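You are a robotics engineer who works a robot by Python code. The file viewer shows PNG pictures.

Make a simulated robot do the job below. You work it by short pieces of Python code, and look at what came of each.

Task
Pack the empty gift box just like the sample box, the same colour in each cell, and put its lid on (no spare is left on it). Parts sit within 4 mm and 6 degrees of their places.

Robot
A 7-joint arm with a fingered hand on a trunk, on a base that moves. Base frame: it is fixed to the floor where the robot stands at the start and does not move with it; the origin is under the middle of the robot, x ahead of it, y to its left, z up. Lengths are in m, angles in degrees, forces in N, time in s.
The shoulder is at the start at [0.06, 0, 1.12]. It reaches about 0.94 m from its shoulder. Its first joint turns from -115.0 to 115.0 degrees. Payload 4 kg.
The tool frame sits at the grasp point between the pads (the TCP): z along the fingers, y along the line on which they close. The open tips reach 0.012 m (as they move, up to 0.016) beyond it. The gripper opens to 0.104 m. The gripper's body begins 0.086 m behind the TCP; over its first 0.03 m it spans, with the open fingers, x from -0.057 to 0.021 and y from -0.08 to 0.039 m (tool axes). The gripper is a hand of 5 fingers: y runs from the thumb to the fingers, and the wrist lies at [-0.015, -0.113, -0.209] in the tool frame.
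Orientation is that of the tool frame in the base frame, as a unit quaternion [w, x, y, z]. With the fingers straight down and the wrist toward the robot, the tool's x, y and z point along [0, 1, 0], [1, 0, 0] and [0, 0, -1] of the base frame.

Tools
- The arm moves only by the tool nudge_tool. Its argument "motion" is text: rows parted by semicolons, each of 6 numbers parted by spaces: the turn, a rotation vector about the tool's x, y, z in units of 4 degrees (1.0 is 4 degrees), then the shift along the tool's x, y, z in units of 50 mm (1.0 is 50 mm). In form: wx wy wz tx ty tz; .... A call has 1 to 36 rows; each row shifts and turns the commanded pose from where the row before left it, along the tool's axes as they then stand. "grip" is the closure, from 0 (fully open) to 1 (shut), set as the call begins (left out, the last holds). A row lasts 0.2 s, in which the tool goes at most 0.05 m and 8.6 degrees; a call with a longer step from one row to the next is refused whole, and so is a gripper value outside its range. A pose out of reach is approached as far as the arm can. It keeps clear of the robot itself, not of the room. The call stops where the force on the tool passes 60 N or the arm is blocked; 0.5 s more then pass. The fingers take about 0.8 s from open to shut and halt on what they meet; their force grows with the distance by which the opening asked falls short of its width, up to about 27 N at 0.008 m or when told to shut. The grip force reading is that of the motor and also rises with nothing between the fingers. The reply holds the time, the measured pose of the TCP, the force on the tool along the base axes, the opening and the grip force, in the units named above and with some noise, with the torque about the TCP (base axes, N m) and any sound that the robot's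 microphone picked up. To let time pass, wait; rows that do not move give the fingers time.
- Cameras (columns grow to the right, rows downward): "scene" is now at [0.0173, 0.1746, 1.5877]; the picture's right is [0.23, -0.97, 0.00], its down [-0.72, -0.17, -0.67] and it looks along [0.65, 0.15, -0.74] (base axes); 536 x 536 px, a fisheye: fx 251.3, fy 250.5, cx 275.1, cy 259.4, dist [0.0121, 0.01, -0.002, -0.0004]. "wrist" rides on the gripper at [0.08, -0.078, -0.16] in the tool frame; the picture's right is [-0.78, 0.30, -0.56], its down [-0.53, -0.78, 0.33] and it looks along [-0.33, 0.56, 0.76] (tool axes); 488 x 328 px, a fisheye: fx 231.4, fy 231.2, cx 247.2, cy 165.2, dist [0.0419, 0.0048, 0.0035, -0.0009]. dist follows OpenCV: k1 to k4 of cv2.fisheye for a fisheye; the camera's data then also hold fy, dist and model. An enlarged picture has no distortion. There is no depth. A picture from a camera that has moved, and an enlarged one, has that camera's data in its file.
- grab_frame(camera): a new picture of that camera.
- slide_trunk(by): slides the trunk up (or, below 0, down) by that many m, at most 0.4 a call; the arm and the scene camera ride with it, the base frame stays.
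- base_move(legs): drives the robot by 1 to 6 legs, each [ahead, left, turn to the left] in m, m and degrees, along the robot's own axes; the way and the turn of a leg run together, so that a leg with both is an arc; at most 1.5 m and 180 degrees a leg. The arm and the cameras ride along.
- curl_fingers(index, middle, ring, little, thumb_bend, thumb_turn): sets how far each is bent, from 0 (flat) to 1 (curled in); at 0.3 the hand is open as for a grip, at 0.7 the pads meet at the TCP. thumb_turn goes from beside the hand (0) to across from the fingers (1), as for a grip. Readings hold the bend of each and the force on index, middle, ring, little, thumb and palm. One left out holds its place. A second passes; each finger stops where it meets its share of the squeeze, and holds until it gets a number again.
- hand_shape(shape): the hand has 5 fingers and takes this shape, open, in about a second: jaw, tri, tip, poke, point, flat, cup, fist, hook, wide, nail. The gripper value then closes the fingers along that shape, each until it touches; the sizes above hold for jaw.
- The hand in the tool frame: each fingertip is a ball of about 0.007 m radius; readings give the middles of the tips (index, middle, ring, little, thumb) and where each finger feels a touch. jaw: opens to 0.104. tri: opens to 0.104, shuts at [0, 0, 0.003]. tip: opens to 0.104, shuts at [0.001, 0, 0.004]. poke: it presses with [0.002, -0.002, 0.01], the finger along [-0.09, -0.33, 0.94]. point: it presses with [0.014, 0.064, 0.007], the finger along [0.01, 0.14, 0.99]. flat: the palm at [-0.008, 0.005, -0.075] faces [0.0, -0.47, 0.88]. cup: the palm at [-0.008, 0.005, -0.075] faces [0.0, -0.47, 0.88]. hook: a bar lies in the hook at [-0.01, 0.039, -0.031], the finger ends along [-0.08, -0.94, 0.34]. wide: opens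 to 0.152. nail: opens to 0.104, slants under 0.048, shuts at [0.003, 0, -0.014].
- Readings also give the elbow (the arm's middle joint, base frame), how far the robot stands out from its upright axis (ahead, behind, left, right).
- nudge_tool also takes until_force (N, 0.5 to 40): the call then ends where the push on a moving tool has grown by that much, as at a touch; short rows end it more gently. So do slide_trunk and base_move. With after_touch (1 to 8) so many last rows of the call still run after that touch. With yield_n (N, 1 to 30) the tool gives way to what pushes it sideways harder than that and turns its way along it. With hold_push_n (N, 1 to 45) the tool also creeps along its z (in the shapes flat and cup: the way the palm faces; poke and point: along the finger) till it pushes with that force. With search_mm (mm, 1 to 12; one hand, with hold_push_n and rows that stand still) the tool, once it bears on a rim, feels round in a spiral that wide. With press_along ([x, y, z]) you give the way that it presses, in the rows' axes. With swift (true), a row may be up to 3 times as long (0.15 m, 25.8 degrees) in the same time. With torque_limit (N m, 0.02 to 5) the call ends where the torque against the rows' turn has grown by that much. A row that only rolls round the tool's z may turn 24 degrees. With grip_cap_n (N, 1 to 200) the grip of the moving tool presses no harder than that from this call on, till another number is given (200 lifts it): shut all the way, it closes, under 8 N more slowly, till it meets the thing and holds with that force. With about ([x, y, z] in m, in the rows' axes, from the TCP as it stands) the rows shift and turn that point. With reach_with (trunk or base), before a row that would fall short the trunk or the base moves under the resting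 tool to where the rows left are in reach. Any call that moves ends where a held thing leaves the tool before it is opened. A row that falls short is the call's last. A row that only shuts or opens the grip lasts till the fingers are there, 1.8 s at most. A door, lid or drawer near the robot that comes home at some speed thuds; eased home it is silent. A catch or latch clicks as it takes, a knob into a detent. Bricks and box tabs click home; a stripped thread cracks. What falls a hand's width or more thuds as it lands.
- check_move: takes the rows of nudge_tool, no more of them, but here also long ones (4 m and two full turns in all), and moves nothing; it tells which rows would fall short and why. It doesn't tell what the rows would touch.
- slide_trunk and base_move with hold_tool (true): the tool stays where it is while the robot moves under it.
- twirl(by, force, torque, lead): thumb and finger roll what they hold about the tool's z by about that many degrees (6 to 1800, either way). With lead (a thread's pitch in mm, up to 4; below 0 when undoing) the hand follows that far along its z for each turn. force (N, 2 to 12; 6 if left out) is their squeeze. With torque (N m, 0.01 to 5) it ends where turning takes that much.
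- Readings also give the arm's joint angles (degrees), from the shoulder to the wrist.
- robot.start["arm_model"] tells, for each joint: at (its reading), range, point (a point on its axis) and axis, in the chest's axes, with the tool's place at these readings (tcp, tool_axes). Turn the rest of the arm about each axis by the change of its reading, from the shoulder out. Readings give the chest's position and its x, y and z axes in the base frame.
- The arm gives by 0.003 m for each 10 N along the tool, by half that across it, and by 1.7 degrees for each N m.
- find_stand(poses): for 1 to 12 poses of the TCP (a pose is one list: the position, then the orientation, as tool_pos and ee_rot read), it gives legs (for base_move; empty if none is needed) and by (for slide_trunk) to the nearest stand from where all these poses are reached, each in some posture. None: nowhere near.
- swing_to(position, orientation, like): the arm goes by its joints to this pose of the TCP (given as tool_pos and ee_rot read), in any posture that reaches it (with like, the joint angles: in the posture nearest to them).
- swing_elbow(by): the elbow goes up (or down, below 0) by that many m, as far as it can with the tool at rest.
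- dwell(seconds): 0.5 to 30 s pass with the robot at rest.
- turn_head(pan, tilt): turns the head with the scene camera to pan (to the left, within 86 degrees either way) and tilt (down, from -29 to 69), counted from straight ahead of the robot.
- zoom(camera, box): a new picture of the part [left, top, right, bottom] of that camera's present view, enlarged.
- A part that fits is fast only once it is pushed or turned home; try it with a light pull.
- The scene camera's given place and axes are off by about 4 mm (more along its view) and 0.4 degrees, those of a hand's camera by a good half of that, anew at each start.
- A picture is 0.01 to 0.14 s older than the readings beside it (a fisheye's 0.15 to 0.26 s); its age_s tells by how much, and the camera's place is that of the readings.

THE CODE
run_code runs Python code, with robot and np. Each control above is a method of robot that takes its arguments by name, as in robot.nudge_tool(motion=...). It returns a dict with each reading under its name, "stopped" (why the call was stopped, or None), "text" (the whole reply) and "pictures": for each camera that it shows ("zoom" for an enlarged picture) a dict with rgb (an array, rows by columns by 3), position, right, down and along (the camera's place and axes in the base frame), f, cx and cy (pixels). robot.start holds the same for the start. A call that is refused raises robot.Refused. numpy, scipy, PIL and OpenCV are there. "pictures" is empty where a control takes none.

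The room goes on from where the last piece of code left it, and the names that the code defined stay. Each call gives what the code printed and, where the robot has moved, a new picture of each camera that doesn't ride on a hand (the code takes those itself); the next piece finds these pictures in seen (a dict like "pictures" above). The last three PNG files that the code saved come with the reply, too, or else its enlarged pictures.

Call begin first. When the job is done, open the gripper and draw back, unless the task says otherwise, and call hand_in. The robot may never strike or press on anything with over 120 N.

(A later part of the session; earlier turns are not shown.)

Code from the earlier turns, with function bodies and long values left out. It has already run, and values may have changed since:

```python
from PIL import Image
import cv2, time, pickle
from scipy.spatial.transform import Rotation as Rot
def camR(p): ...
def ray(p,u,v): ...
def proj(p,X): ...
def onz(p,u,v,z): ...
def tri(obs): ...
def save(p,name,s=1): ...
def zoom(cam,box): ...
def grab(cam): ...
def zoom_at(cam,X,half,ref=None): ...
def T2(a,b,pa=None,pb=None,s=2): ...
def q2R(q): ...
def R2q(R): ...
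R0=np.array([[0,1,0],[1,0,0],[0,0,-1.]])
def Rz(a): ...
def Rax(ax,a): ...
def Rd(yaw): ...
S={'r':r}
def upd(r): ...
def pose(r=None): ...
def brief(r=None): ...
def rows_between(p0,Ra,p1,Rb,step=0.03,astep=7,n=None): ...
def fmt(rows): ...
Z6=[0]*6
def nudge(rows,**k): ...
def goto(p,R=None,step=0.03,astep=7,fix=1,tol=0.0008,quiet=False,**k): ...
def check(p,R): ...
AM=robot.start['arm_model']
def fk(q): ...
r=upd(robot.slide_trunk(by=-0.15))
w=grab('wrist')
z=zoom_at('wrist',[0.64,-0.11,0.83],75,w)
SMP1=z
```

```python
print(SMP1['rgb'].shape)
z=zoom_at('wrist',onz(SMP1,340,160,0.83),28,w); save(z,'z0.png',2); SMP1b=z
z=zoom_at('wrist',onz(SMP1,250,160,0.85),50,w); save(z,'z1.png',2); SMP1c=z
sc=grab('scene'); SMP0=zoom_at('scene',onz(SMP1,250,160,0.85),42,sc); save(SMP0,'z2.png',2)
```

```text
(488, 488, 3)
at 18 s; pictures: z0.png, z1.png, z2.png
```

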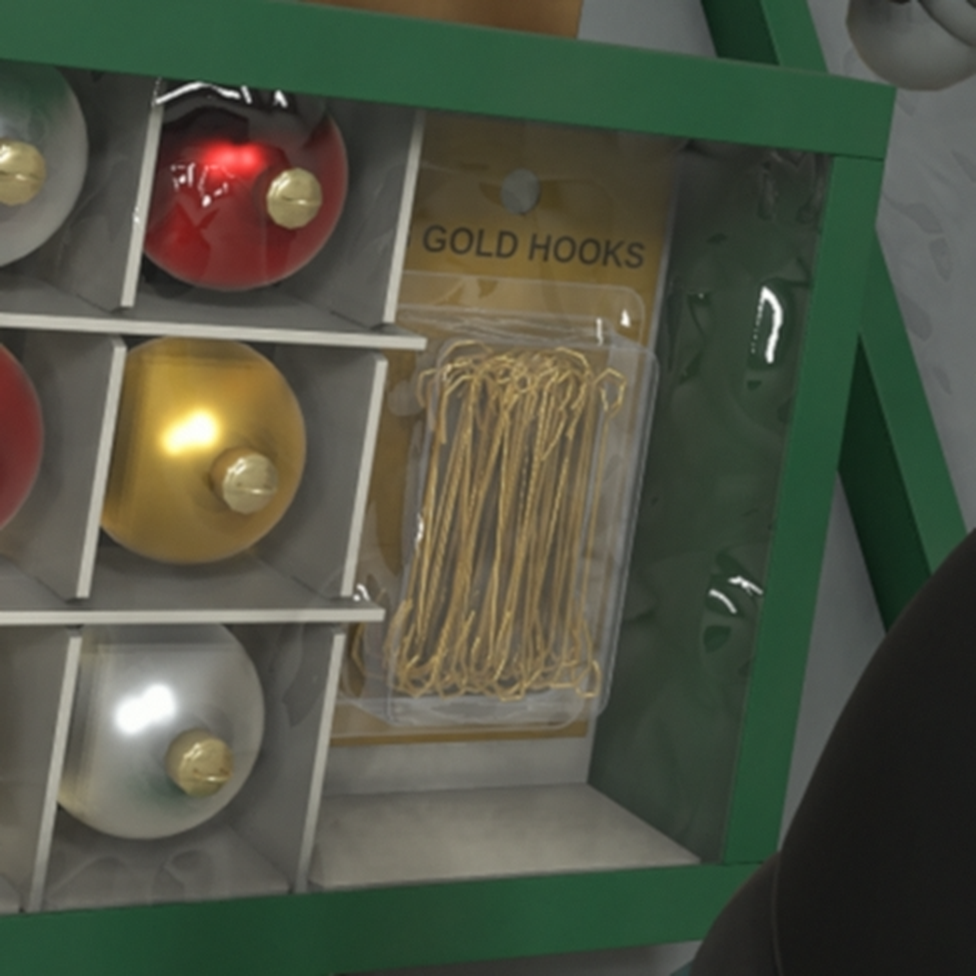

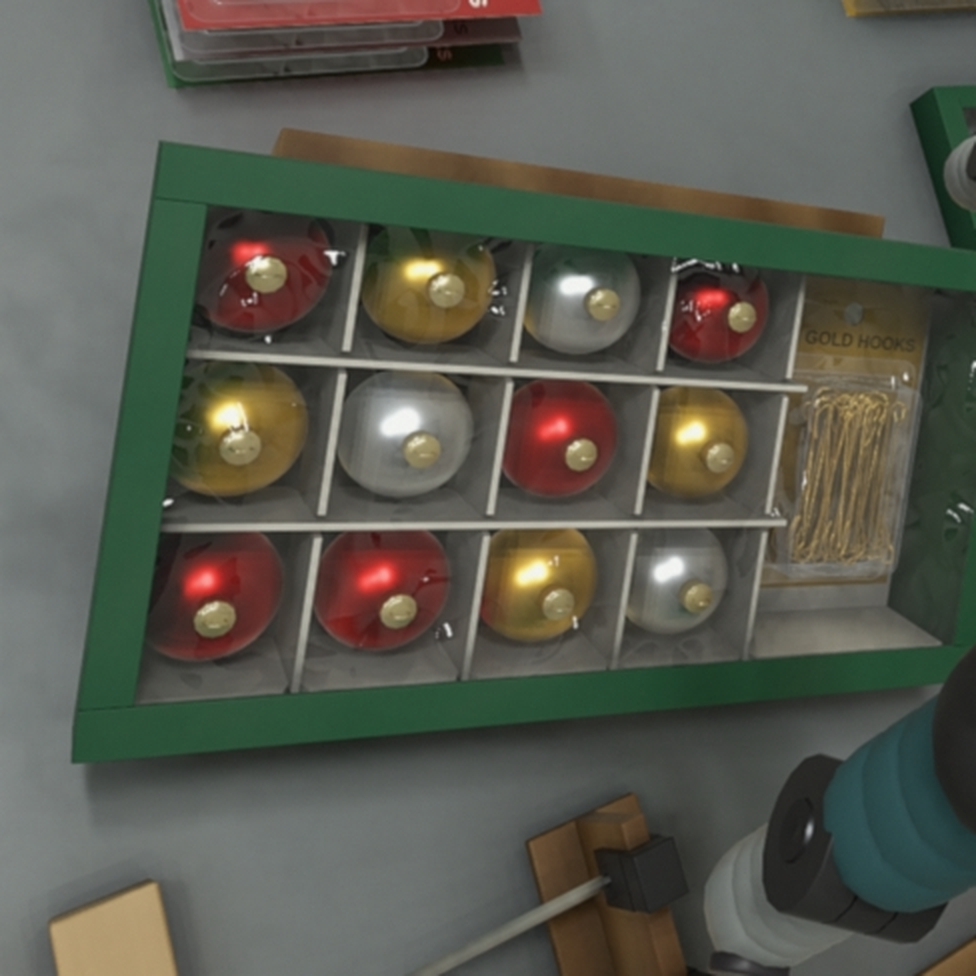

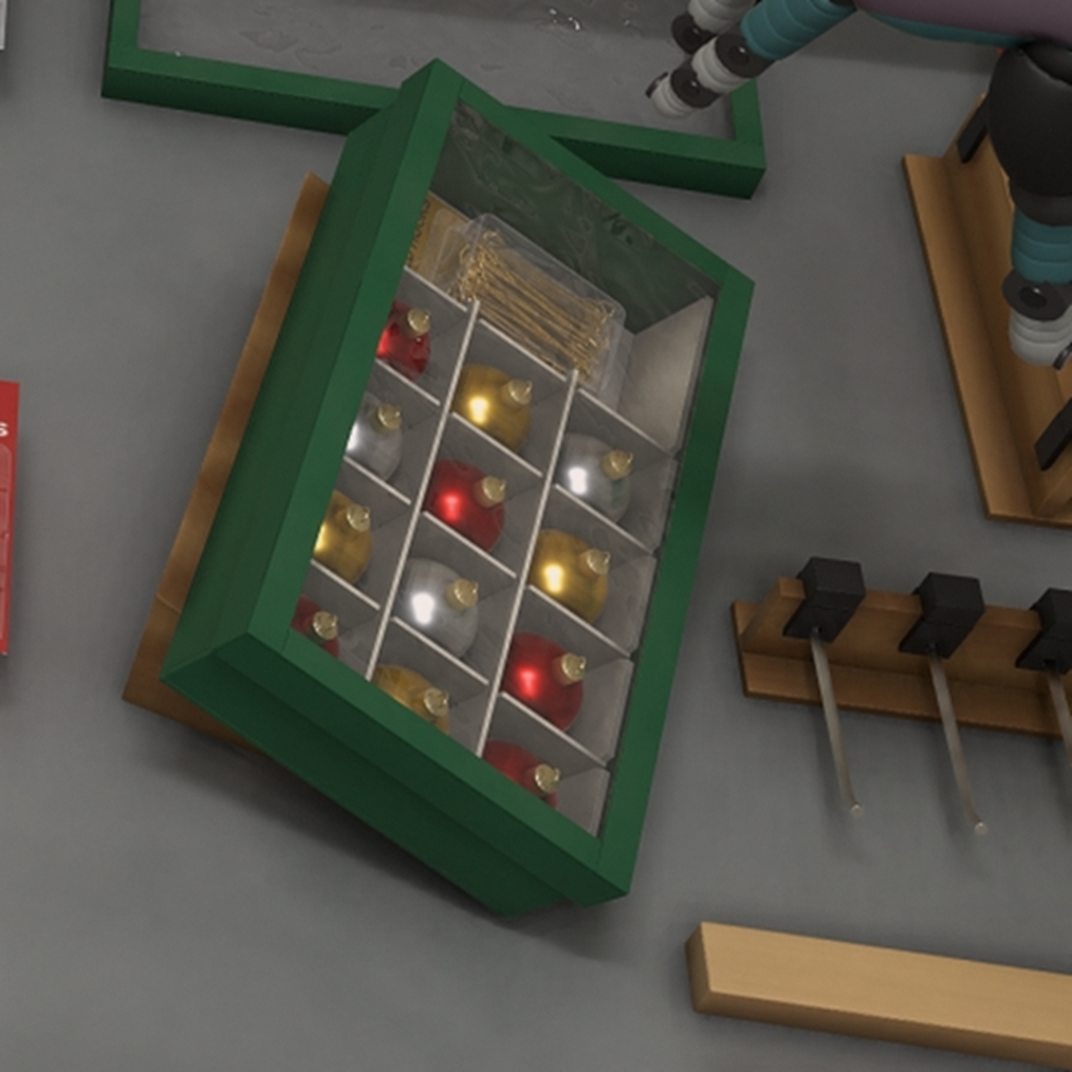

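```python
def px(a,s=2): return ((a[0]+.5)/s-.5,(a[1]+.5)/s-.5)
TL,e=tri([(SMP1c,*px((160,141))),(SMP0,*px((249,631)))]);print(TL,e)
TR,e=tri([(SMP1b,*px((895,88))),(SMP0,*px((436,58)))]);print(TR,e)
BL,e=tri([(SMP1c,*px((71,763))),(SMP0,*px((630,891)))]);print(BL,e)
ex=TR-TL; ey=TL-BL; print(np.linalg.norm(ex),np.linalg.norm(ey),ex@ey/np.linalg.norm(ex)/np.linalg.norm(ey))
Lx,Ly=np.linalg.norm(ex),np.linalg.norm(ey)
ex/=Lx; ey-=ex*(ex@ey); ey/=np.linalg.norm(ey); ez=np.cross(ex,ey); C=(TR+BL)/2; RS=np.c_[ex,ey,ez]; print(RS,C)
def sb(X): return RS.T@(X-C)
Fc,e=tri([(SMP1b,*px((588,783))),(SMP0,*px((636,334)))]);print('floor corner',sb(Fc),e)
for n,a,b in [('long1 end',(424,343),(477,301)),('long2 end',(383,613),(575,371)),('cap g',(248,483),(518,391)),('cap s',(201,765),(618,462))]:
    X,e=tri([(SMP1b,*px(a)),(SMP0,*px(b))]);print(n,sb(X),e)
def onpl(p,a,h):
    d=RS.T@ray(p,*px(a)); o=sb(np.array(p['position'])); return o+d*(h-o[2])/d[2]
h=sb(Fc)[2]
for n,a in [('floor corner',(588,783)),('floor edge',(325,796)),('card BR',(587,737)),('card B',(331,745)),('card R top',(678,150)),('hole',(520,191)),('wall top',(683,150))]:
    print(n,onpl(SMP1b,a,h))
```

```text
[0.5168 0.0347 0.8888] [array([-3.8,  3.6]), array([-1.9, -3.4])]
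[ 0.7965 -0.0279  0.8876] [array([-4.2,  1.5]), array([ 0.3, -2. ])]
[ 0.4859 -0.1075  0.8213] [array([-2.2,  4.3]), array([-2.7, -2.1])]
0.2866282960194379 0.1603826737838846 -0.007340682596030774
[[ 0.9759  0.1998 -0.0881]
 [-0.2184  0.8848 -0.4116]
 [-0.0043  0.4209  0.9071]] [ 0.6412 -0.0677  0.8544]
floor corner [ 0.1355 -0.0695 -0.0536] [array([-2.8,  2.9]), array([-0.8, -1.8])]
long1 end [ 0.0619  0.0241 -0.0174] [array([-4.3,  3.4]), array([-0.6, -2.4])]
long2 end [ 0.0627 -0.0242 -0.0185] [array([-4.1,  4.2]), array([-1.1, -2.4])]
cap g [ 0.0308 -0.0002 -0.0131] [array([-3.5,  3.5]), array([-0.9, -2. ])]
cap s [ 0.0301 -0.0477 -0.0127] [array([-2.8,  3.8]), array([-1.1, -1.7])]
floor corner [ 0.1366 -0.0684 -0.0536]
floor edge [ 0.0774 -0.0682 -0.0536]
card BR [ 0.1347 -0.0589 -0.0536]
card B [ 0.077  -0.0584 -0.0536]
card R top [ 0.1349  0.0609 -0.0536]
hole [ 0.0998  0.0497 -0.0536]
wall top [ 0.1361  0.061  -0.0536]
at 18 s; pictures: none, as the robot has not moved
```

```python
goto([0.60,0.02,1.08],Rd(0))
w=grab('wrist'); save(w,'w.png',2)
L1=zoom_at('wrist',[0.92,0.0,0.78],62,w); save(L1,'z0.png',2)
goto([0.50,-0.05,1.08],Rd(0))
sc=grab('scene'); L0=zoom_at('scene',[0.92,-0.03,0.80],45,sc); save(L0,'z1.png',2)
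```

```text
t21 p [0.601  0.0194 1.0794] yaw 0.0 z [-0.001  0.004 -1.   ] F [0.0, 0.9, 1.1] T [0.0, -0.01, 0.01] w 0.1038 gf 0.0 ff [0.0, 0.0, 0.0, 0.0, 0.0, 0.0] stop None
t24 p [ 0.4981 -0.0515  1.0813] yaw -0.2 z [ 0.001 -0.001 -1.   ] F [-0.3, 0.2, -0.3] T [-0.03, 0.06, -0.01] w 0.1038 gf 0.0 ff [0.0, 0.0, 0.0, 0.0, 0.1, 0.1] stop None
at 24 s; pictures: scene, w.png, z0.png, z1.png
```

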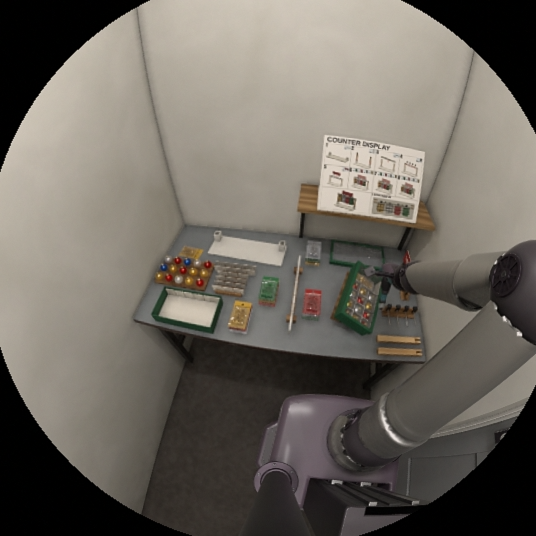

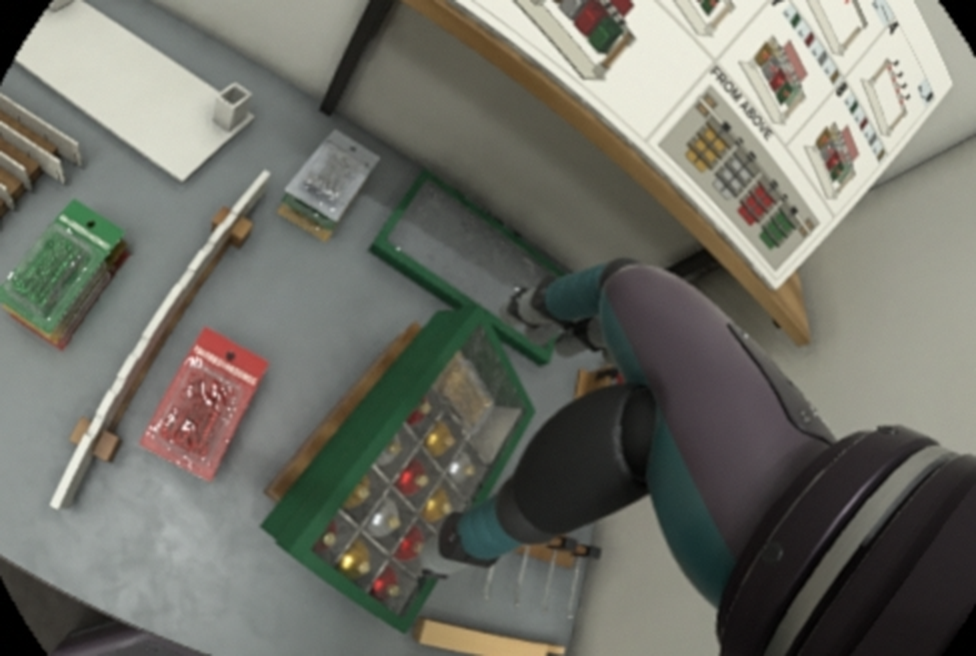

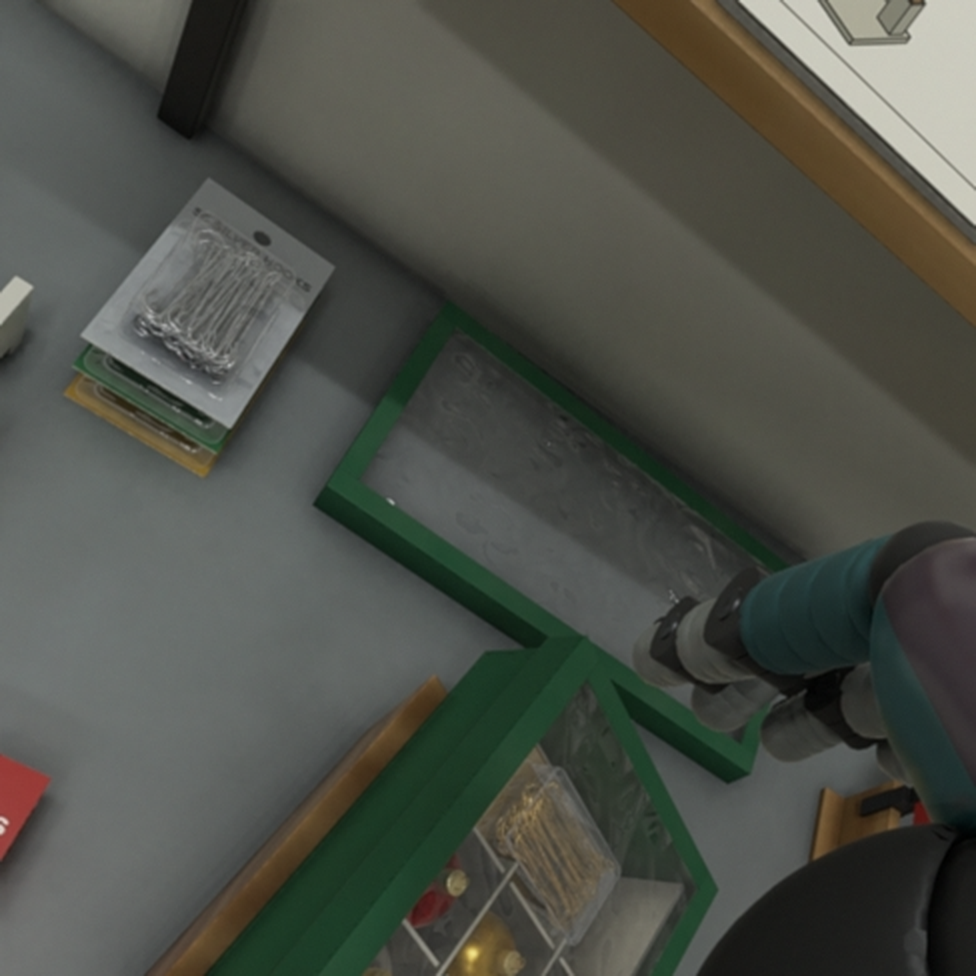

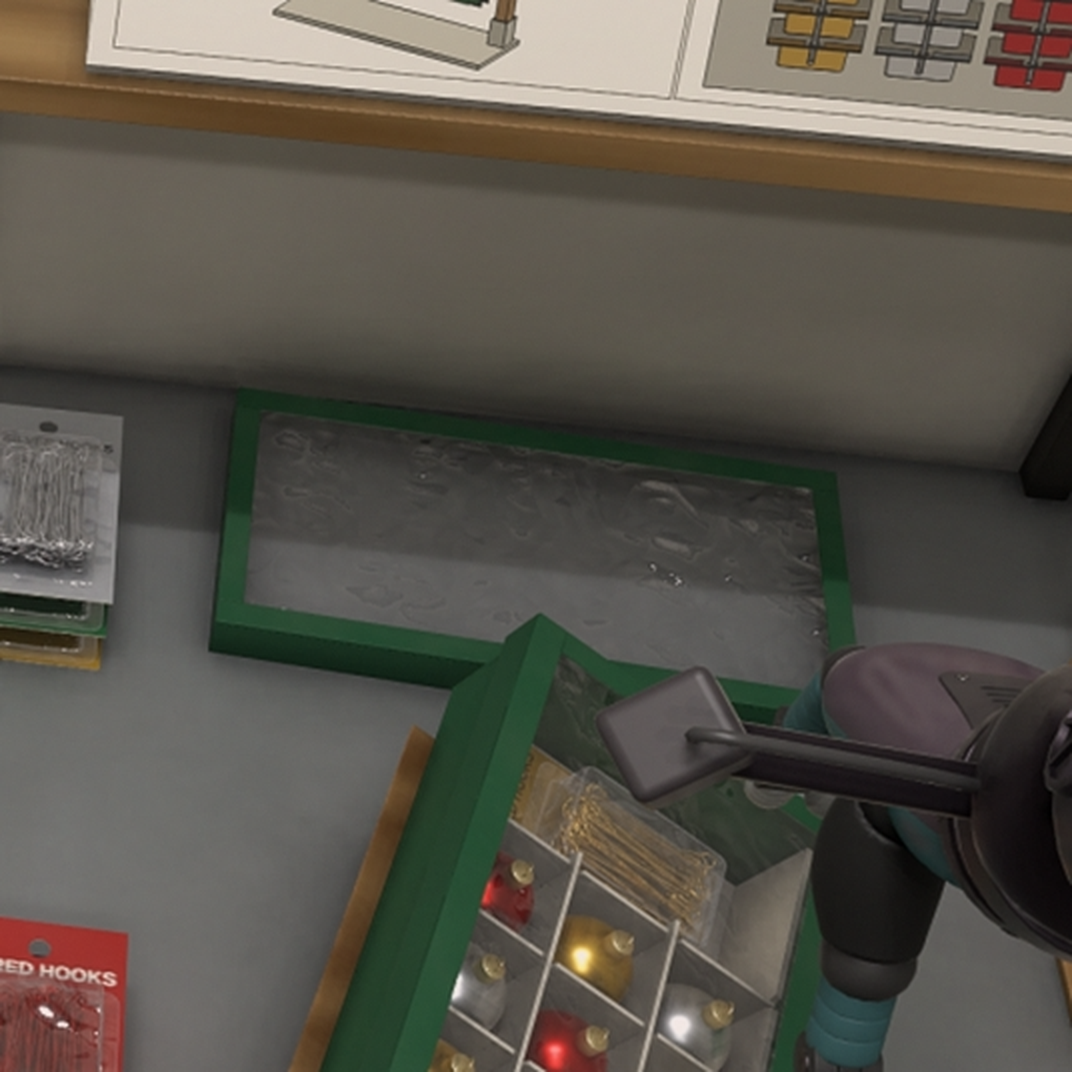

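```python
for n,a,b in [('lid NL top',(331,474),(215,611)),('lid NL bot',(314,503),(209,651)),('lid FL top',(447,303),(238,389)),('sample corner',(583,635),(541,613)),('silver card FR',(335,266),(124,417)),('silver NR',(231,428),(113,603))]:
    print(n,*tri([(L1,*px(a)),(L0,*px(b))]))
print(onz(L0,*px((836,472)),0.783), onz(L1,*px((751,772)),0.76), onz(L1,*px((730,783)),0.76))
for n,a,b in [('poster BR',(775,288),(417,221)),('shelf FR corner',(808,340),(435,229))]:
    print(n,*tri([(w,*px(a)),(sc,*b)]))
for uv in [(300,210),(435,229),(301,186),(425,200)]:
    print(onz(sc,*uv,1.06))
```

```text
lid NL top [0.8936 0.09   0.7508] [array([0.6, 1. ]), array([-1.1, -0.7])]
lid NL bot [0.8876 0.0886 0.7285] [array([0.6, 0.9]), array([-1. , -0.6])]
lid FL top [1.0487 0.0903 0.7539] [array([-0.5,  1.1]), array([ 0. , -1.4])]
sample corner [ 0.8078 -0.0321  0.8738] [array([-0.2,  0. ]), array([ 0.2, -0.1])]
silver card FR [0.967  0.147  0.8001] [array([-0.8,  2.3]), array([-0.2, -2.5])]
silver NR [0.8524 0.1393 0.7895] [array([0.5, 1.5]), array([-1. , -1.2])]
[ 1.0214 -0.1936  0.783 ] [ 0.8838 -0.2094  0.76  ] [ 0.868  -0.1972  0.76  ]
poster BR [ 0.8859 -0.2447  1.0911] [array([ 0.4, -1.1]), array([0.1, 0.6])]
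shelf FR corner [ 0.8718 -0.3317  1.0861] [array([-0.4,  0.8]), array([-0.1, -0.5])]
[0.8599 0.26   1.06  ]
[ 0.9052 -0.353   1.06  ]
[1.0525 0.2846 1.06  ]
[ 1.1412 -0.3585  1.06  ]
at 24 s; pictures: none, as the robot has not moved
```

```python
goto([0.48,0.15,1.08],Rd(0))
def tips(r=None):
    r=r or S['r']; print(r['shape'],'w',r['gripper_width'],'bend',r['bend'],'\n',np.array(r['fingertips']))
upd(robot.hand_shape(shape='wide')); tips()
w=grab('wrist'); save(w,'w.png',2)
upd(robot.curl_fingers(index=0.1,middle=0.1,ring=0.1,little=0.1,thumb_bend=0.1,thumb_turn=0.97)); tips()
upd(robot.curl_fingers(index=0.0,middle=0.0,ring=0.0,little=0.0,thumb_bend=0.0,thumb_turn=0.97)); tips()
w=grab('wrist'); save(w,'w2.png',2)
for sh in ['tip','nail','tri','jaw']:
    upd(robot.hand_shape(shape=sh)); tips()
    for g in [0.5,0.8,1.0]:
        nudge([Z6]*2,grip=g); tips()
```

```text
t26 p [0.4793 0.1508 1.0784] yaw 0.2 z [-0.003  0.003 -1.   ] F [0.3, 0.1, 0.3] T [0.03, 0.03, 0.0] w 0.1038 gf 0.0 ff [0.0, 0.1, 0.1, 0.1, 0.0, 0.0] stop None
wide w 0.15 bend [0.14, 0.16, 0.14, 0.02, 0.0, 1.0] 
 [[ 0.0066  0.0816 -0.0143]
 [-0.0112  0.0823 -0.0124]
 [-0.0273  0.0819 -0.015 ]
 [-0.0461  0.075  -0.0345]
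 [-0.001  -0.0827 -0.0135]]
fingers w 0.1466 bend [0.1, 0.12, 0.1, 0.08, 0.11, 0.95] 
 [[ 0.0098  0.0868 -0.013 ]
 [-0.0103  0.0891 -0.0054]
 [-0.0309  0.0866 -0.0134]
 [-0.0509  0.0712 -0.03  ]
 [ 0.006  -0.0763 -0.0063]]
fingers w 0.1605 bend [0.0, 0.01, 0.0, 0.0, 0.05, 0.94] 
 [[ 0.0118  0.0965 -0.0255]
 [-0.0113  0.1064 -0.0193]
 [-0.0321  0.0977 -0.0233]
 [-0.0529  0.0772 -0.0373]
 [ 0.0071 -0.0794 -0.0072]]
tip w 0.0992 bend [0.3, 0.9, 0.93, 0.93, 0.33, 0.97] 
 [[-0.0001  0.0583  0.0015]
 [-0.0086 -0.0041 -0.0419]
 [-0.0248 -0.0075 -0.0516]
 [-0.0371 -0.0074 -0.0562]
 [ 0.     -0.0589  0.0021]]
tip w 0.0498 bend [0.5, 0.93, 0.95, 0.96, 0.52, 1.0] 
 [[-0.0002  0.0323  0.0043]
 [-0.0086 -0.0037 -0.0467]
 [-0.0256 -0.0067 -0.0556]
 [-0.0361 -0.0085 -0.0618]
 [ 0.0007 -0.0342  0.0036]]
tip w 0.0205 bend [0.62, 0.93, 0.95, 0.96, 0.62, 1.0] 
 [[ 0.0003  0.0178  0.0043]
 [-0.0078 -0.0041 -0.0472]
 [-0.0256 -0.0067 -0.0556]
 [-0.0374 -0.0074 -0.0621]
 [-0.0003 -0.0181  0.0029]]
tip w 0.0 bend [0.71, 0.96, 0.98, 1.0, 0.72, 1.0] 
 [[ 0.0025  0.0019  0.004 ]
 [-0.0077 -0.0028 -0.0523]
 [-0.0256 -0.0075 -0.0601]
 [-0.0358 -0.0083 -0.066 ]
 [-0.0057 -0.0031  0.001 ]]
nail w 0.0962 bend [0.32, 0.94, 0.97, 0.98, 0.34, 0.99] 
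 [[ 0.0004  0.0557  0.0033]
 [-0.0089 -0.0044 -0.0483]
 [-0.025  -0.008  -0.0577]
 [-0.037  -0.0074 -0.0636]
 [-0.0006 -0.055   0.0037]]
nail w 0.0516 bend [0.56, 0.93, 0.95, 0.96, 0.38, 1.0] 
 [[-0.0001  0.0336 -0.0114]
 [-0.0092 -0.004  -0.0472]
 [-0.0243 -0.0072 -0.0559]
 [-0.0363 -0.008  -0.0622]
 [ 0.0001 -0.0344 -0.0127]]
nail w 0.0213 bend [0.72, 0.93, 0.95, 0.96, 0.5, 1.0] 
 [[ 0.0024  0.0178 -0.0145]
 [-0.0092 -0.004  -0.0472]
 [-0.0249 -0.0069 -0.055 ]
 [-0.0363 -0.008  -0.0622]
 [ 0.0024 -0.0179 -0.0155]]
nail w 0.0 bend [0.77, 0.95, 0.97, 0.98, 0.51, 1.0] 
 [[ 0.0047  0.0031 -0.0143]
 [-0.0094 -0.0036 -0.0512]
 [-0.0249 -0.007  -0.0588]
 [-0.0358 -0.0084 -0.0647]
 [ 0.0018 -0.0058 -0.0169]]
tri w 0.0932 bend [0.34, 0.35, 0.96, 0.98, 0.34, 0.98] 
 [[ 0.0076  0.0543  0.0041]
 [-0.0079  0.052   0.0046]
 [-0.0255 -0.0073 -0.0572]
 [-0.0362 -0.0096 -0.0643]
 [ 0.0012 -0.0556  0.0031]]
tri w 0.0512 bend [0.5, 0.5, 0.95, 0.96, 0.5, 1.0] 
 [[ 0.0084  0.0338  0.0047]
 [-0.0089  0.033   0.0042]
 [-0.0248 -0.0068 -0.0553]
 [-0.0357 -0.0076 -0.0605]
 [ 0.0002 -0.0332  0.0031]]
tri w 0.0212 bend [0.62, 0.62, 0.95, 0.96, 0.62, 1.0] 
 [[ 0.0095  0.0174  0.0042]
 [-0.0089  0.0178  0.004 ]
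 [-0.0247 -0.0072 -0.0563]
 [-0.0361 -0.0075 -0.0624]
 [ 0.0003 -0.0188  0.0032]]
tri w 0.0002 bend [0.71, 0.72, 0.99, 1.0, 0.73, 1.0] 
 [[ 0.0095  0.0031  0.0037]
 [-0.0083  0.0022  0.0025]
 [-0.0235 -0.0072 -0.0609]
 [-0.0355 -0.0089 -0.0668]
 [ 0.001  -0.0008  0.0007]]
jaw w 0.0975 bend [0.33, 0.34, 0.34, 0.42, 0.33, 0.98] 
 [[ 0.0069  0.054   0.0036]
 [-0.0105  0.0532  0.0057]
 [-0.0276  0.0552  0.001 ]
 [-0.0431  0.0471 -0.0147]
 [-0.0001 -0.0552  0.0031]]
jaw w 0.0518 bend [0.5, 0.5, 0.5, 0.5, 0.5, 1.0] 
 [[ 0.0053  0.0338  0.0041]
 [-0.0113  0.033   0.0039]
 [-0.0271  0.0337  0.0001]
 [-0.0423  0.0348 -0.0121]
 [ 0.0001 -0.0331  0.0026]]
jaw w 0.0205 bend [0.63, 0.62, 0.62, 0.61, 0.62, 1.0] 
 [[ 0.0057  0.0167  0.0042]
 [-0.0119  0.0172  0.0034]
 [-0.0266  0.0184 -0.0007]
 [-0.0432  0.0207 -0.0118]
 [ 0.0004 -0.0145  0.0024]]
jaw w 0.0 bend [0.7, 0.72, 0.71, 0.71, 0.74, 1.0] 
 [[ 0.0072  0.0049  0.0043]
 [-0.0089  0.0019  0.0035]
 [-0.0278  0.003   0.0007]
 [-0.043   0.0045 -0.0118]
 [-0.0005  0.0003  0.0007]]
at 54 s; pictures: scene, w.png, w2.png
```

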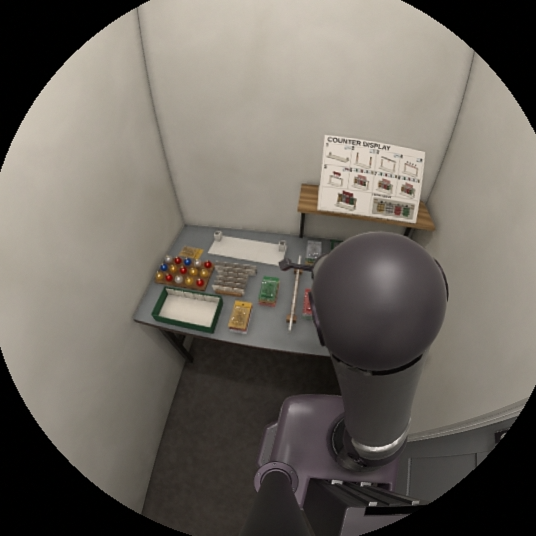

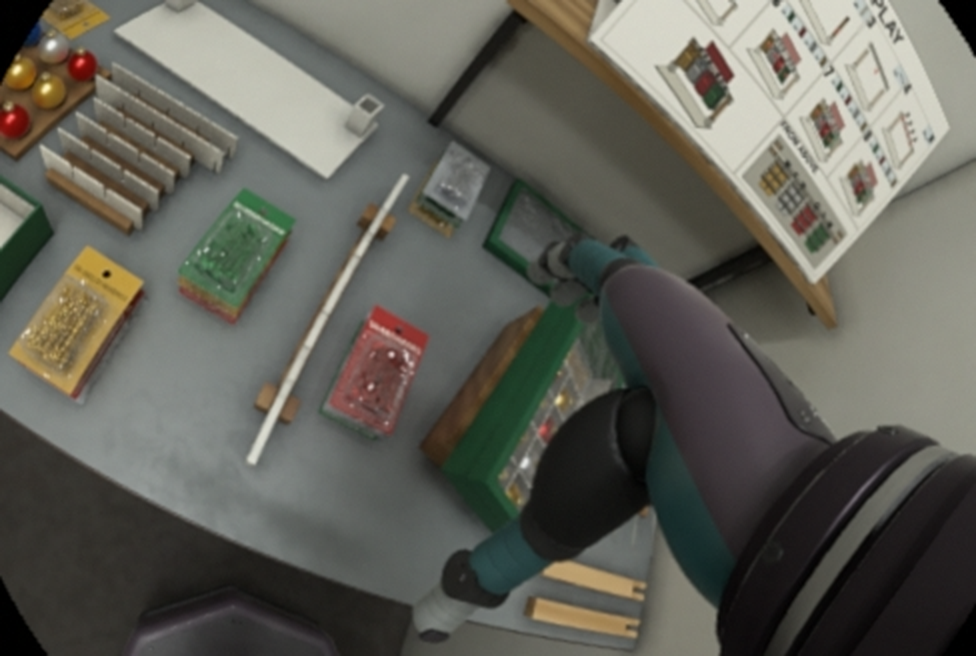

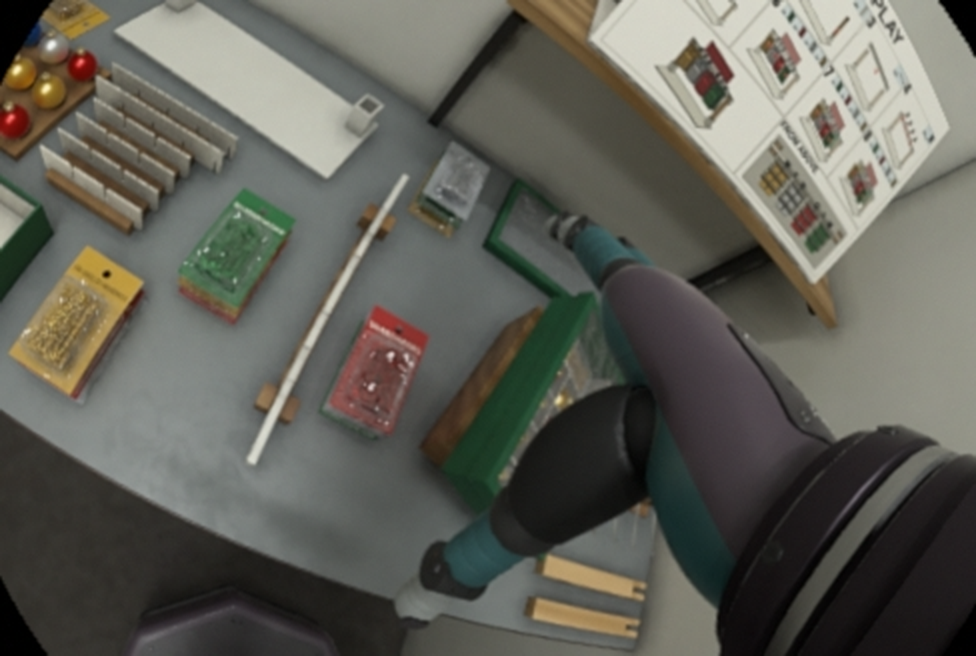

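```python
nudge([Z6],grip=0.5)
goto([0.48,0.03,1.08],Rd(0))
r=upd(robot.base_move(legs=[[0.0,0.46,0.0]])); print(r['text'])
```

```text
t58 p [0.4802 0.0295 1.0812] yaw -0.1 z [ 0.001  0.001 -1.   ] F [0.3, 0.1, -0.5] T [0.02, 0.01, 0.0] w 0.0491 gf 0.1 ff [0.0, 0.0, 0.0, 0.1, 0.0, 0.0] stop None
time: 60.5
tool_pos: [0.4805, 0.4931, 1.0805]
ee_rot: [0.001, 0.708, 0.706, 0.001]
wrist_force: [-0.2, 0.9, -0.2]
torque: [0.0, -0.01, -0.01]
gripper_width: 0.0491
gripper_force: 0.1
shape: jaw
bend: [0.5, 0.5, 0.5, 0.5, 0.52, 1.0]
finger forces: [0.1, 0.0, 0.1, 0.0, 0.0, 0.0]
fingertips: [[0.0059, 0.0331, 0.0036], [-0.0112, 0.0333, 0.0044], [-0.0277, 0.0336, 0.0008], [-0.0418, 0.0354, -0.013], [0.0, -0.0332, 0.0044]]
joint angles: [-8.6, 13.7, -7.0, 126.9, 6.6, 2.3, -3.9]
elbow: [0.142, 0.4765, 1.5615]
trunk travel left (down, up): [-0.8, 0.19]
robot x, y, heading: [0.0018, 0.4617, 0.1]
stands out: [0.547, 0.276, 0.277, 0.276]
chest position: [0.0012, 0.4679, 1.2197]
chest axes: [[1.0, -0.0001, -0.001], [0.0001, 1.0, -0.0028], [0.001, 0.0028, 1.0]]
head pan, tilt: [13.1, 48.1]
at 61 s; pictures: scene
```

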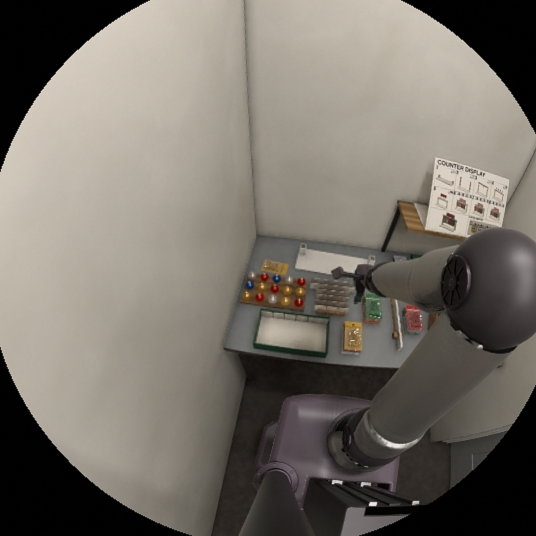

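```python
r=upd(robot.slide_trunk(by=-0.08)); brief()
upd(robot.hand_shape(shape='tri')); nudge([Z6],grip=0.8)
V={}
def view(name,X,half=90,s=2,fn=None):
    r=upd(robot.dwell(seconds=0.5))
    w=grab('wrist'); u,v=proj(w,X)[0]
    u=min(max(u,half),488-half); v=min(max(v,half),328-half)
    rr=robot.zoom(camera='wrist',box=[int(u-half),int(v-half),int(u+half),int(v+half)])
    z=rr['pictures']['zoom']; z['tp'],z['tR']=pose(r); z['full']=w; V[name]=z
    if fn: save(z,fn,s)
    return z
BOX=np.array([0.44,0.65,0.79])
goto([0.47,0.60,0.97],Rd(4)); z=view('b0',BOX,125,fn='z0.png')
goto([0.48,0.66,0.97],Rd(49)); z=view('b1',BOX,125,fn='z1.png')
goto([0.50,0.68,0.97],Rd(94)); z=view('b2',BOX,125,fn='z2.png')
print(S['r']['joint angles'],S['r']['elbow'])
```

```text
t62 p [0.4805 0.4906 1.0015] yaw -0.2 z [ 0.004  0.001 -1.   ] F [0.0, 0.4, -0.5] T [0.01, 0.02, 0.01] w 0.0491 gf 0.0 ff [0.0, 0.0, 0.0, 0.1, 0.1, 0.0] stop None
t67 p [0.4696 0.6008 0.9703] yaw 3.8 z [-0.003 -0.    -1.   ] F [0.0, 0.3, 0.5] T [0.02, 0.02, -0.01] w 0.0198 gf 0.0 ff [0.1, 0.1, 0.1, 0.0, 0.0, 0.1] stop None
t71 p [0.4799 0.6596 0.9697] yaw 48.8 z [-0.     0.004 -1.   ] F [0.0, -0.9, 0.7] T [0.02, -0.01, -0.03] w 0.0198 gf 0.1 ff [0.1, 0.0, 0.1, 0.0, 0.1, 0.0] stop None
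t75 p [0.5016 0.6785 0.9691] yaw 94.4 z [ 0.004  0.    -1.   ] F [0.7, 0.3, -0.4] T [-0.01, 0.01, 0.0] w 0.0198 gf 0.0 ff [0.0, 0.1, 0.0, 0.1, 0.0, 0.0] stop None
[30.6, 61.7, 68.3, 94.8, -27.3, 44.3, -61.1] [0.324, 0.3048, 1.3046]
at 75 s; pictures: scene, z0.png, z1.png, z2.png
```

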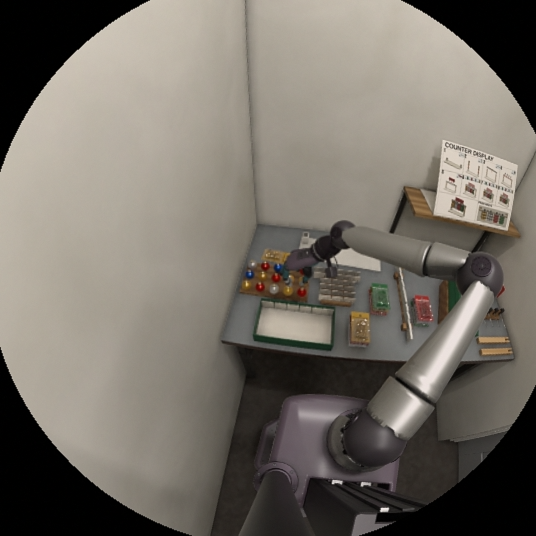

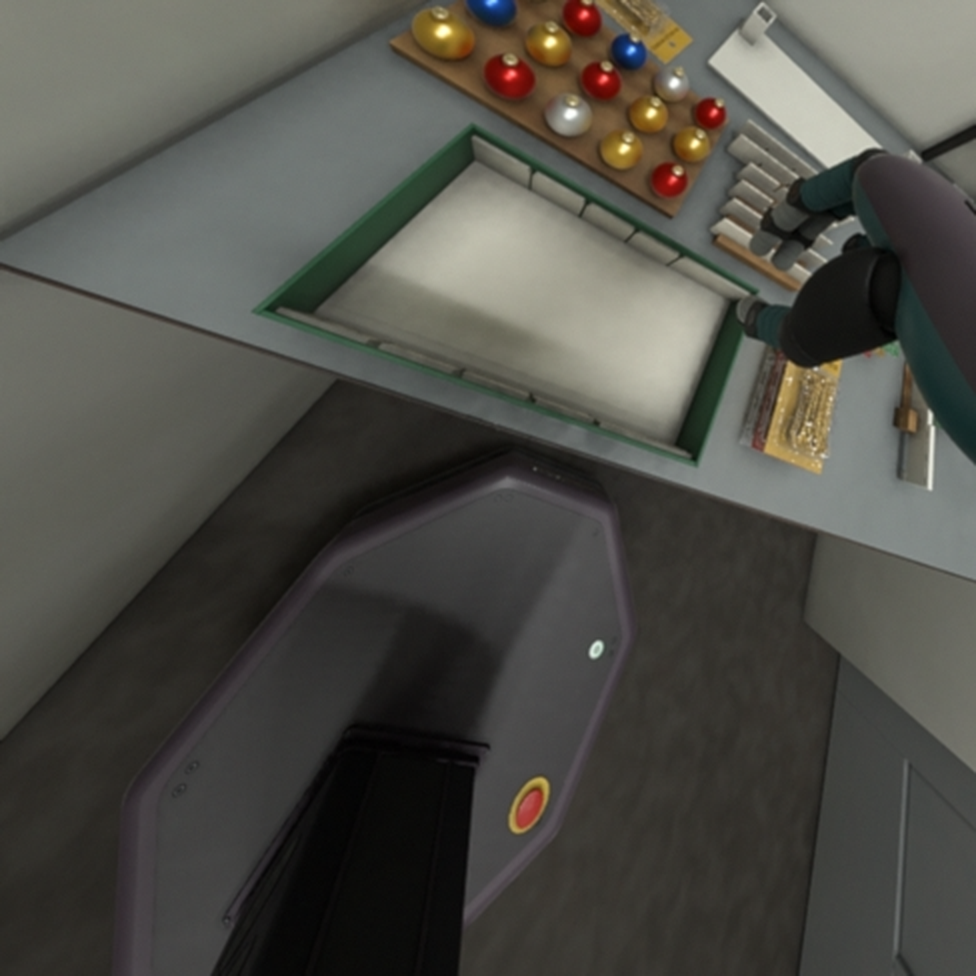

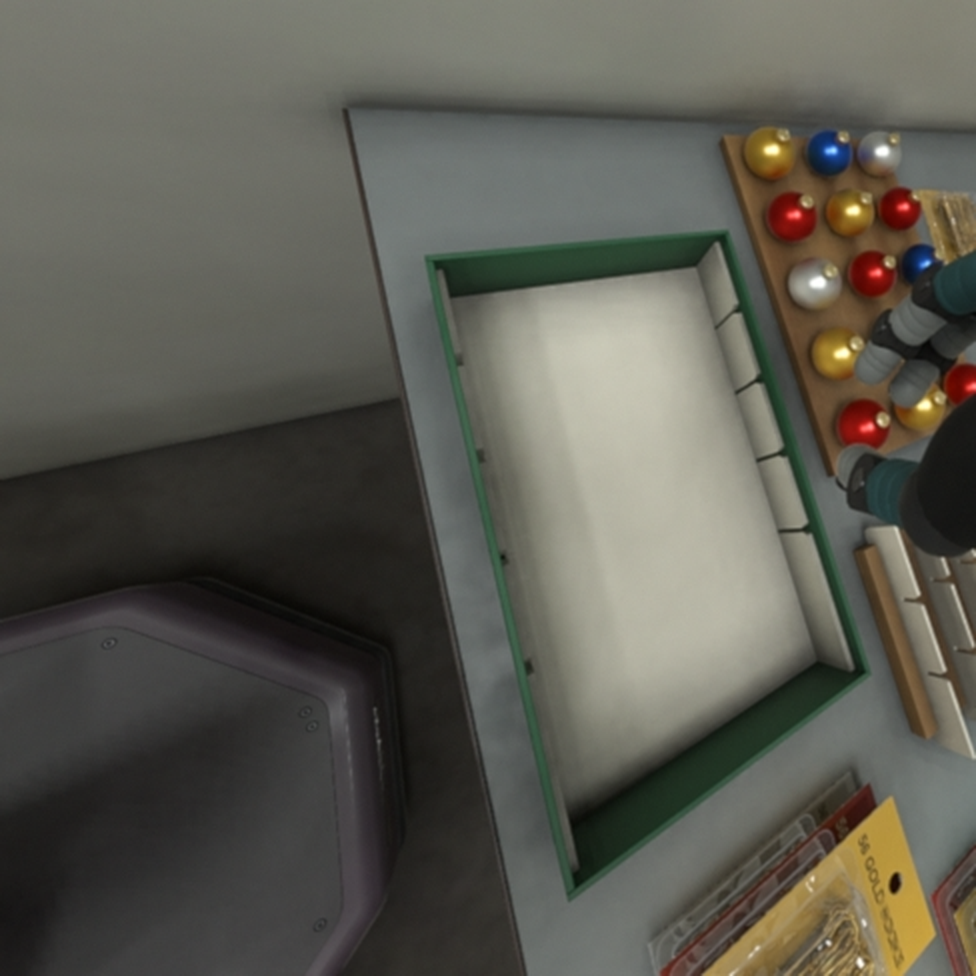

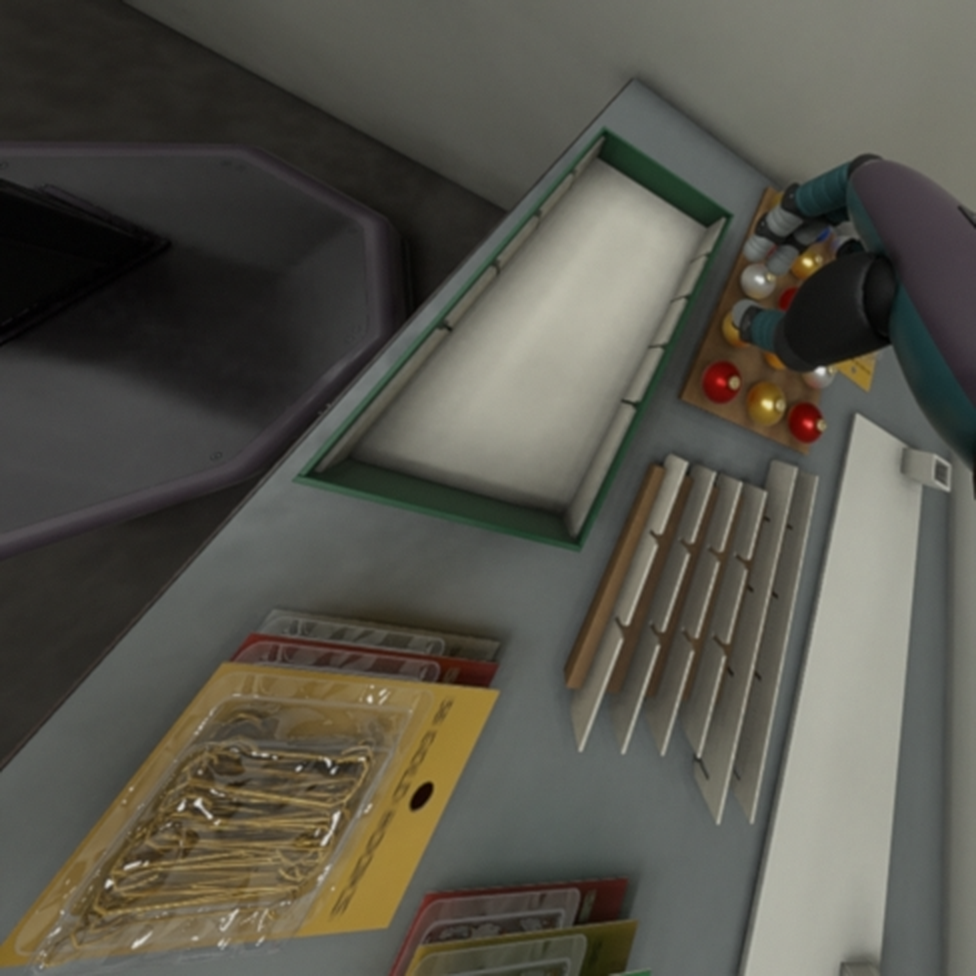

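```python
obs={'NL':[('b0',(253,311)),('b1',(425,256)),('b2',(605,127))],
'FL':[('b0',(472,123)),('b1',(728,231)),('b2',(733,215))],
'FR':[('b0',(760,291)),('b1',(869,676)),('b2',(581,550))],
'NR':[('b0',(697,465)),('b1',(569,898)),('b2',(292,480))],
'tab':[('b1',(347,108)),('b2',(637,78))],
'trayNR':[('b0',(672,211)),('b2',(683,397))],
's1R':[('b1',(975,757)),('b2',(582,751))],
'slot4':[('b0',(668,266)),('b1',(779,530)),('b2',(622,401))]}
P={}
for k,o in obs.items():
    P[k],e=tri([(V[n],*px(a)) for n,a in o]); print(k,P[k],e)
print(np.linalg.norm(P['NL']-P['NR']),np.linalg.norm(P['FL']-P['FR']),np.linalg.norm(P['NL']-P['FL']),np.linalg.norm(P['NR']-P['FR']))
for i in range(4):
    r=upd(robot.dwell(seconds=0.5)); w=grab('wrist'); p,R=pose(); print(r['tool_pos'],r['ee_rot'],w['position'],R.T@(w['position']-p),w['along'])
```

```text
NL [0.3631 0.7924 0.8204] [array([ 2.3, -2.8]), array([ 0.1, -0.8]), array([-1.9, -0.5])]
FL [0.5142 0.8021 0.819 ] [array([ 1.3, -1. ]), array([-0.6, -0.8]), array([-0.9, -0. ])]
FR [0.5298 0.5268 0.8226] [array([-0.1, -1.1]), array([ 1.1, -1. ]), array([-3.1,  0.7])]
NR [0.3799 0.5162 0.817 ] [array([ 0.1, -1.3]), array([-0.1, -0. ]), array([-2.5,  0.3])]
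tab [0.3398 0.9073 0.7695] [array([ 2.6, -1.9]), array([-1.4,  0. ])]
trayNR [0.5746 0.636  0.7657] [array([ 0. , -0.2]), array([-0.2,  0. ])]
s1R [0.5966 0.4438 0.8024] [array([ 0.4, -1.5]), array([-1.6,  1.3])]
slot4 [0.52   0.6101 0.7706] [array([ 0.1, -1.4]), array([0.3, 0.5]), array([-1.6, -0.2])]
0.2767316248603332 0.27578659602076067 0.1514036770470158 0.15034826787240274
[0.5015, 0.6786, 0.9689] [0.003, -0.037, 0.999, 0.0] [0.4263 0.5957 1.1302] [ 0.0802 -0.0771 -0.1618] [ 0.295   0.5801 -0.7593]
[0.5015, 0.6786, 0.9689] [0.003, -0.037, 0.999, 0.0] [0.4263 0.5957 1.1302] [ 0.0802 -0.0771 -0.1618] [ 0.2951  0.5801 -0.7593]
[0.5015, 0.6786, 0.9689] [0.003, -0.037, 0.999, 0.0] [0.4263 0.5957 1.1302] [ 0.0802 -0.0771 -0.1618] [ 0.2951  0.5801 -0.7592]
[0.5015, 0.6786, 0.9689] [0.003, -0.037, 0.999, 0.0] [0.4263 0.5957 1.1302] [ 0.0802 -0.0771 -0.1618] [ 0.2951  0.5801 -0.7592]
at 77 s; pictures: scene
```

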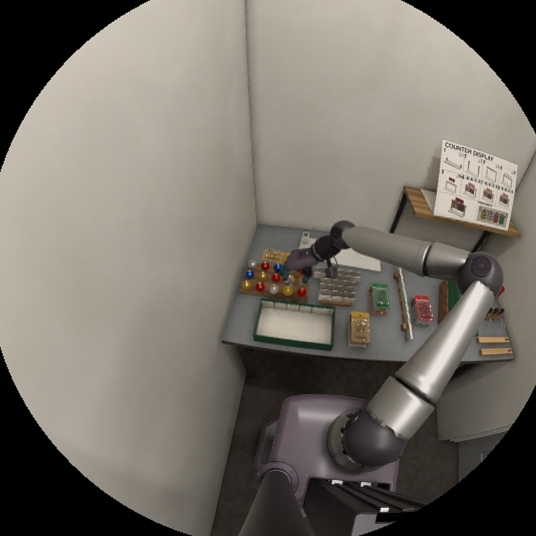

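```python
def snap(pts,half=55,name=None):
    r=upd(robot.dwell(seconds=0.5)); w=grab('wrist'); tp,tR=pose(r); out=[]
    w['tp'],w['tR']=tp,tR
    for X in pts:
        u,v=proj(w,X)[0]
        if not(-10<u<498 and -10<v<338): continue
        u=min(max(u,half),488-half); v=min(max(v,half),328-half)
        try: z=zoom('wrist',[u-half,v-half,u+half,v+half])
        except robot.Refused as e: print('ref',e); continue
        z['tp'],z['tR']=tp,tR; z['full']=w; out.append(z)
    if name: V[name]=out
    return out
corn=[P[k] for k in ['NL','FL','FR','NR']]
cpts=[0.75*c+0.25*np.mean(corn,0) for c in corn]
CAL=[]
t0=time.time()
for p,yaw in [([0.50,0.70,0.95],94),([0.53,0.76,0.92],94),([0.53,0.68,0.94],70),([0.52,0.66,0.99],49),([0.45,0.62,0.92],49),([0.50,0.60,0.93],25),([0.52,0.57,0.95],4),([0.47,0.55,0.90],4)]:
    goto(p,Rd(yaw),fix=0,quiet=True)
    o=snap(cpts,60); CAL.append(o); z=o[0]
    print(p,yaw,len(o),z['tR'].T@(z['position']-z['tp']),z['f'],round(time.time()-t0))
def sheet(ims,fn,cols=4,s=None):
    ims=[np.asarray(i['rgb'] if isinstance(i,dict) else i) for i in ims]
    if s: ims=[cv2.resize(i,None,fx=s,fy=s,interpolation=cv2.INTER_AREA if s<1 else cv2.INTER_CUBIC) for i in ims]
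    h=max(i.shape[0] for i in ims); w=max(i.shape[1] for i in ims); rows=-(-len(ims)//cols)
    out=np.zeros((rows*h,cols*w,3),np.uint8)
    for k,i in enumerate(ims): out[k//cols*h:k//cols*h+i.shape[0],k%cols*w:k%cols*w+i.shape[1]]=i
    Image.fromarray(out).save(fn)
sheet([o[0]['full'] for o in CAL],'s.png',cols=3)
sheet(CAL[2],'s2.png',cols=2)
```

```text
[0.5, 0.7, 0.95] 94 4 [ 0.08   -0.078  -0.1623] 710.0 6
[0.53, 0.76, 0.92] 94 3 [ 0.0798 -0.0772 -0.1613] 571.4 12
[0.53, 0.68, 0.94] 70 4 [ 0.0807 -0.078  -0.1611] 540.8 19
[0.52, 0.66, 0.99] 49 4 [ 0.0818 -0.0755 -0.161 ] 493.6 25
[0.45, 0.62, 0.92] 49 4 [ 0.0812 -0.0764 -0.1616] 639.2 32
[0.5, 0.6, 0.93] 25 4 [ 0.0807 -0.0772 -0.1602] 459.5 40
[0.52, 0.57, 0.95] 4 4 [ 0.0822 -0.076  -0.1611] 231.0 46
[0.47, 0.55, 0.9] 4 4 [ 0.082  -0.0776 -0.1609] 456.5 54
at 91 s; pictures: scene, s.png, s2.png
```

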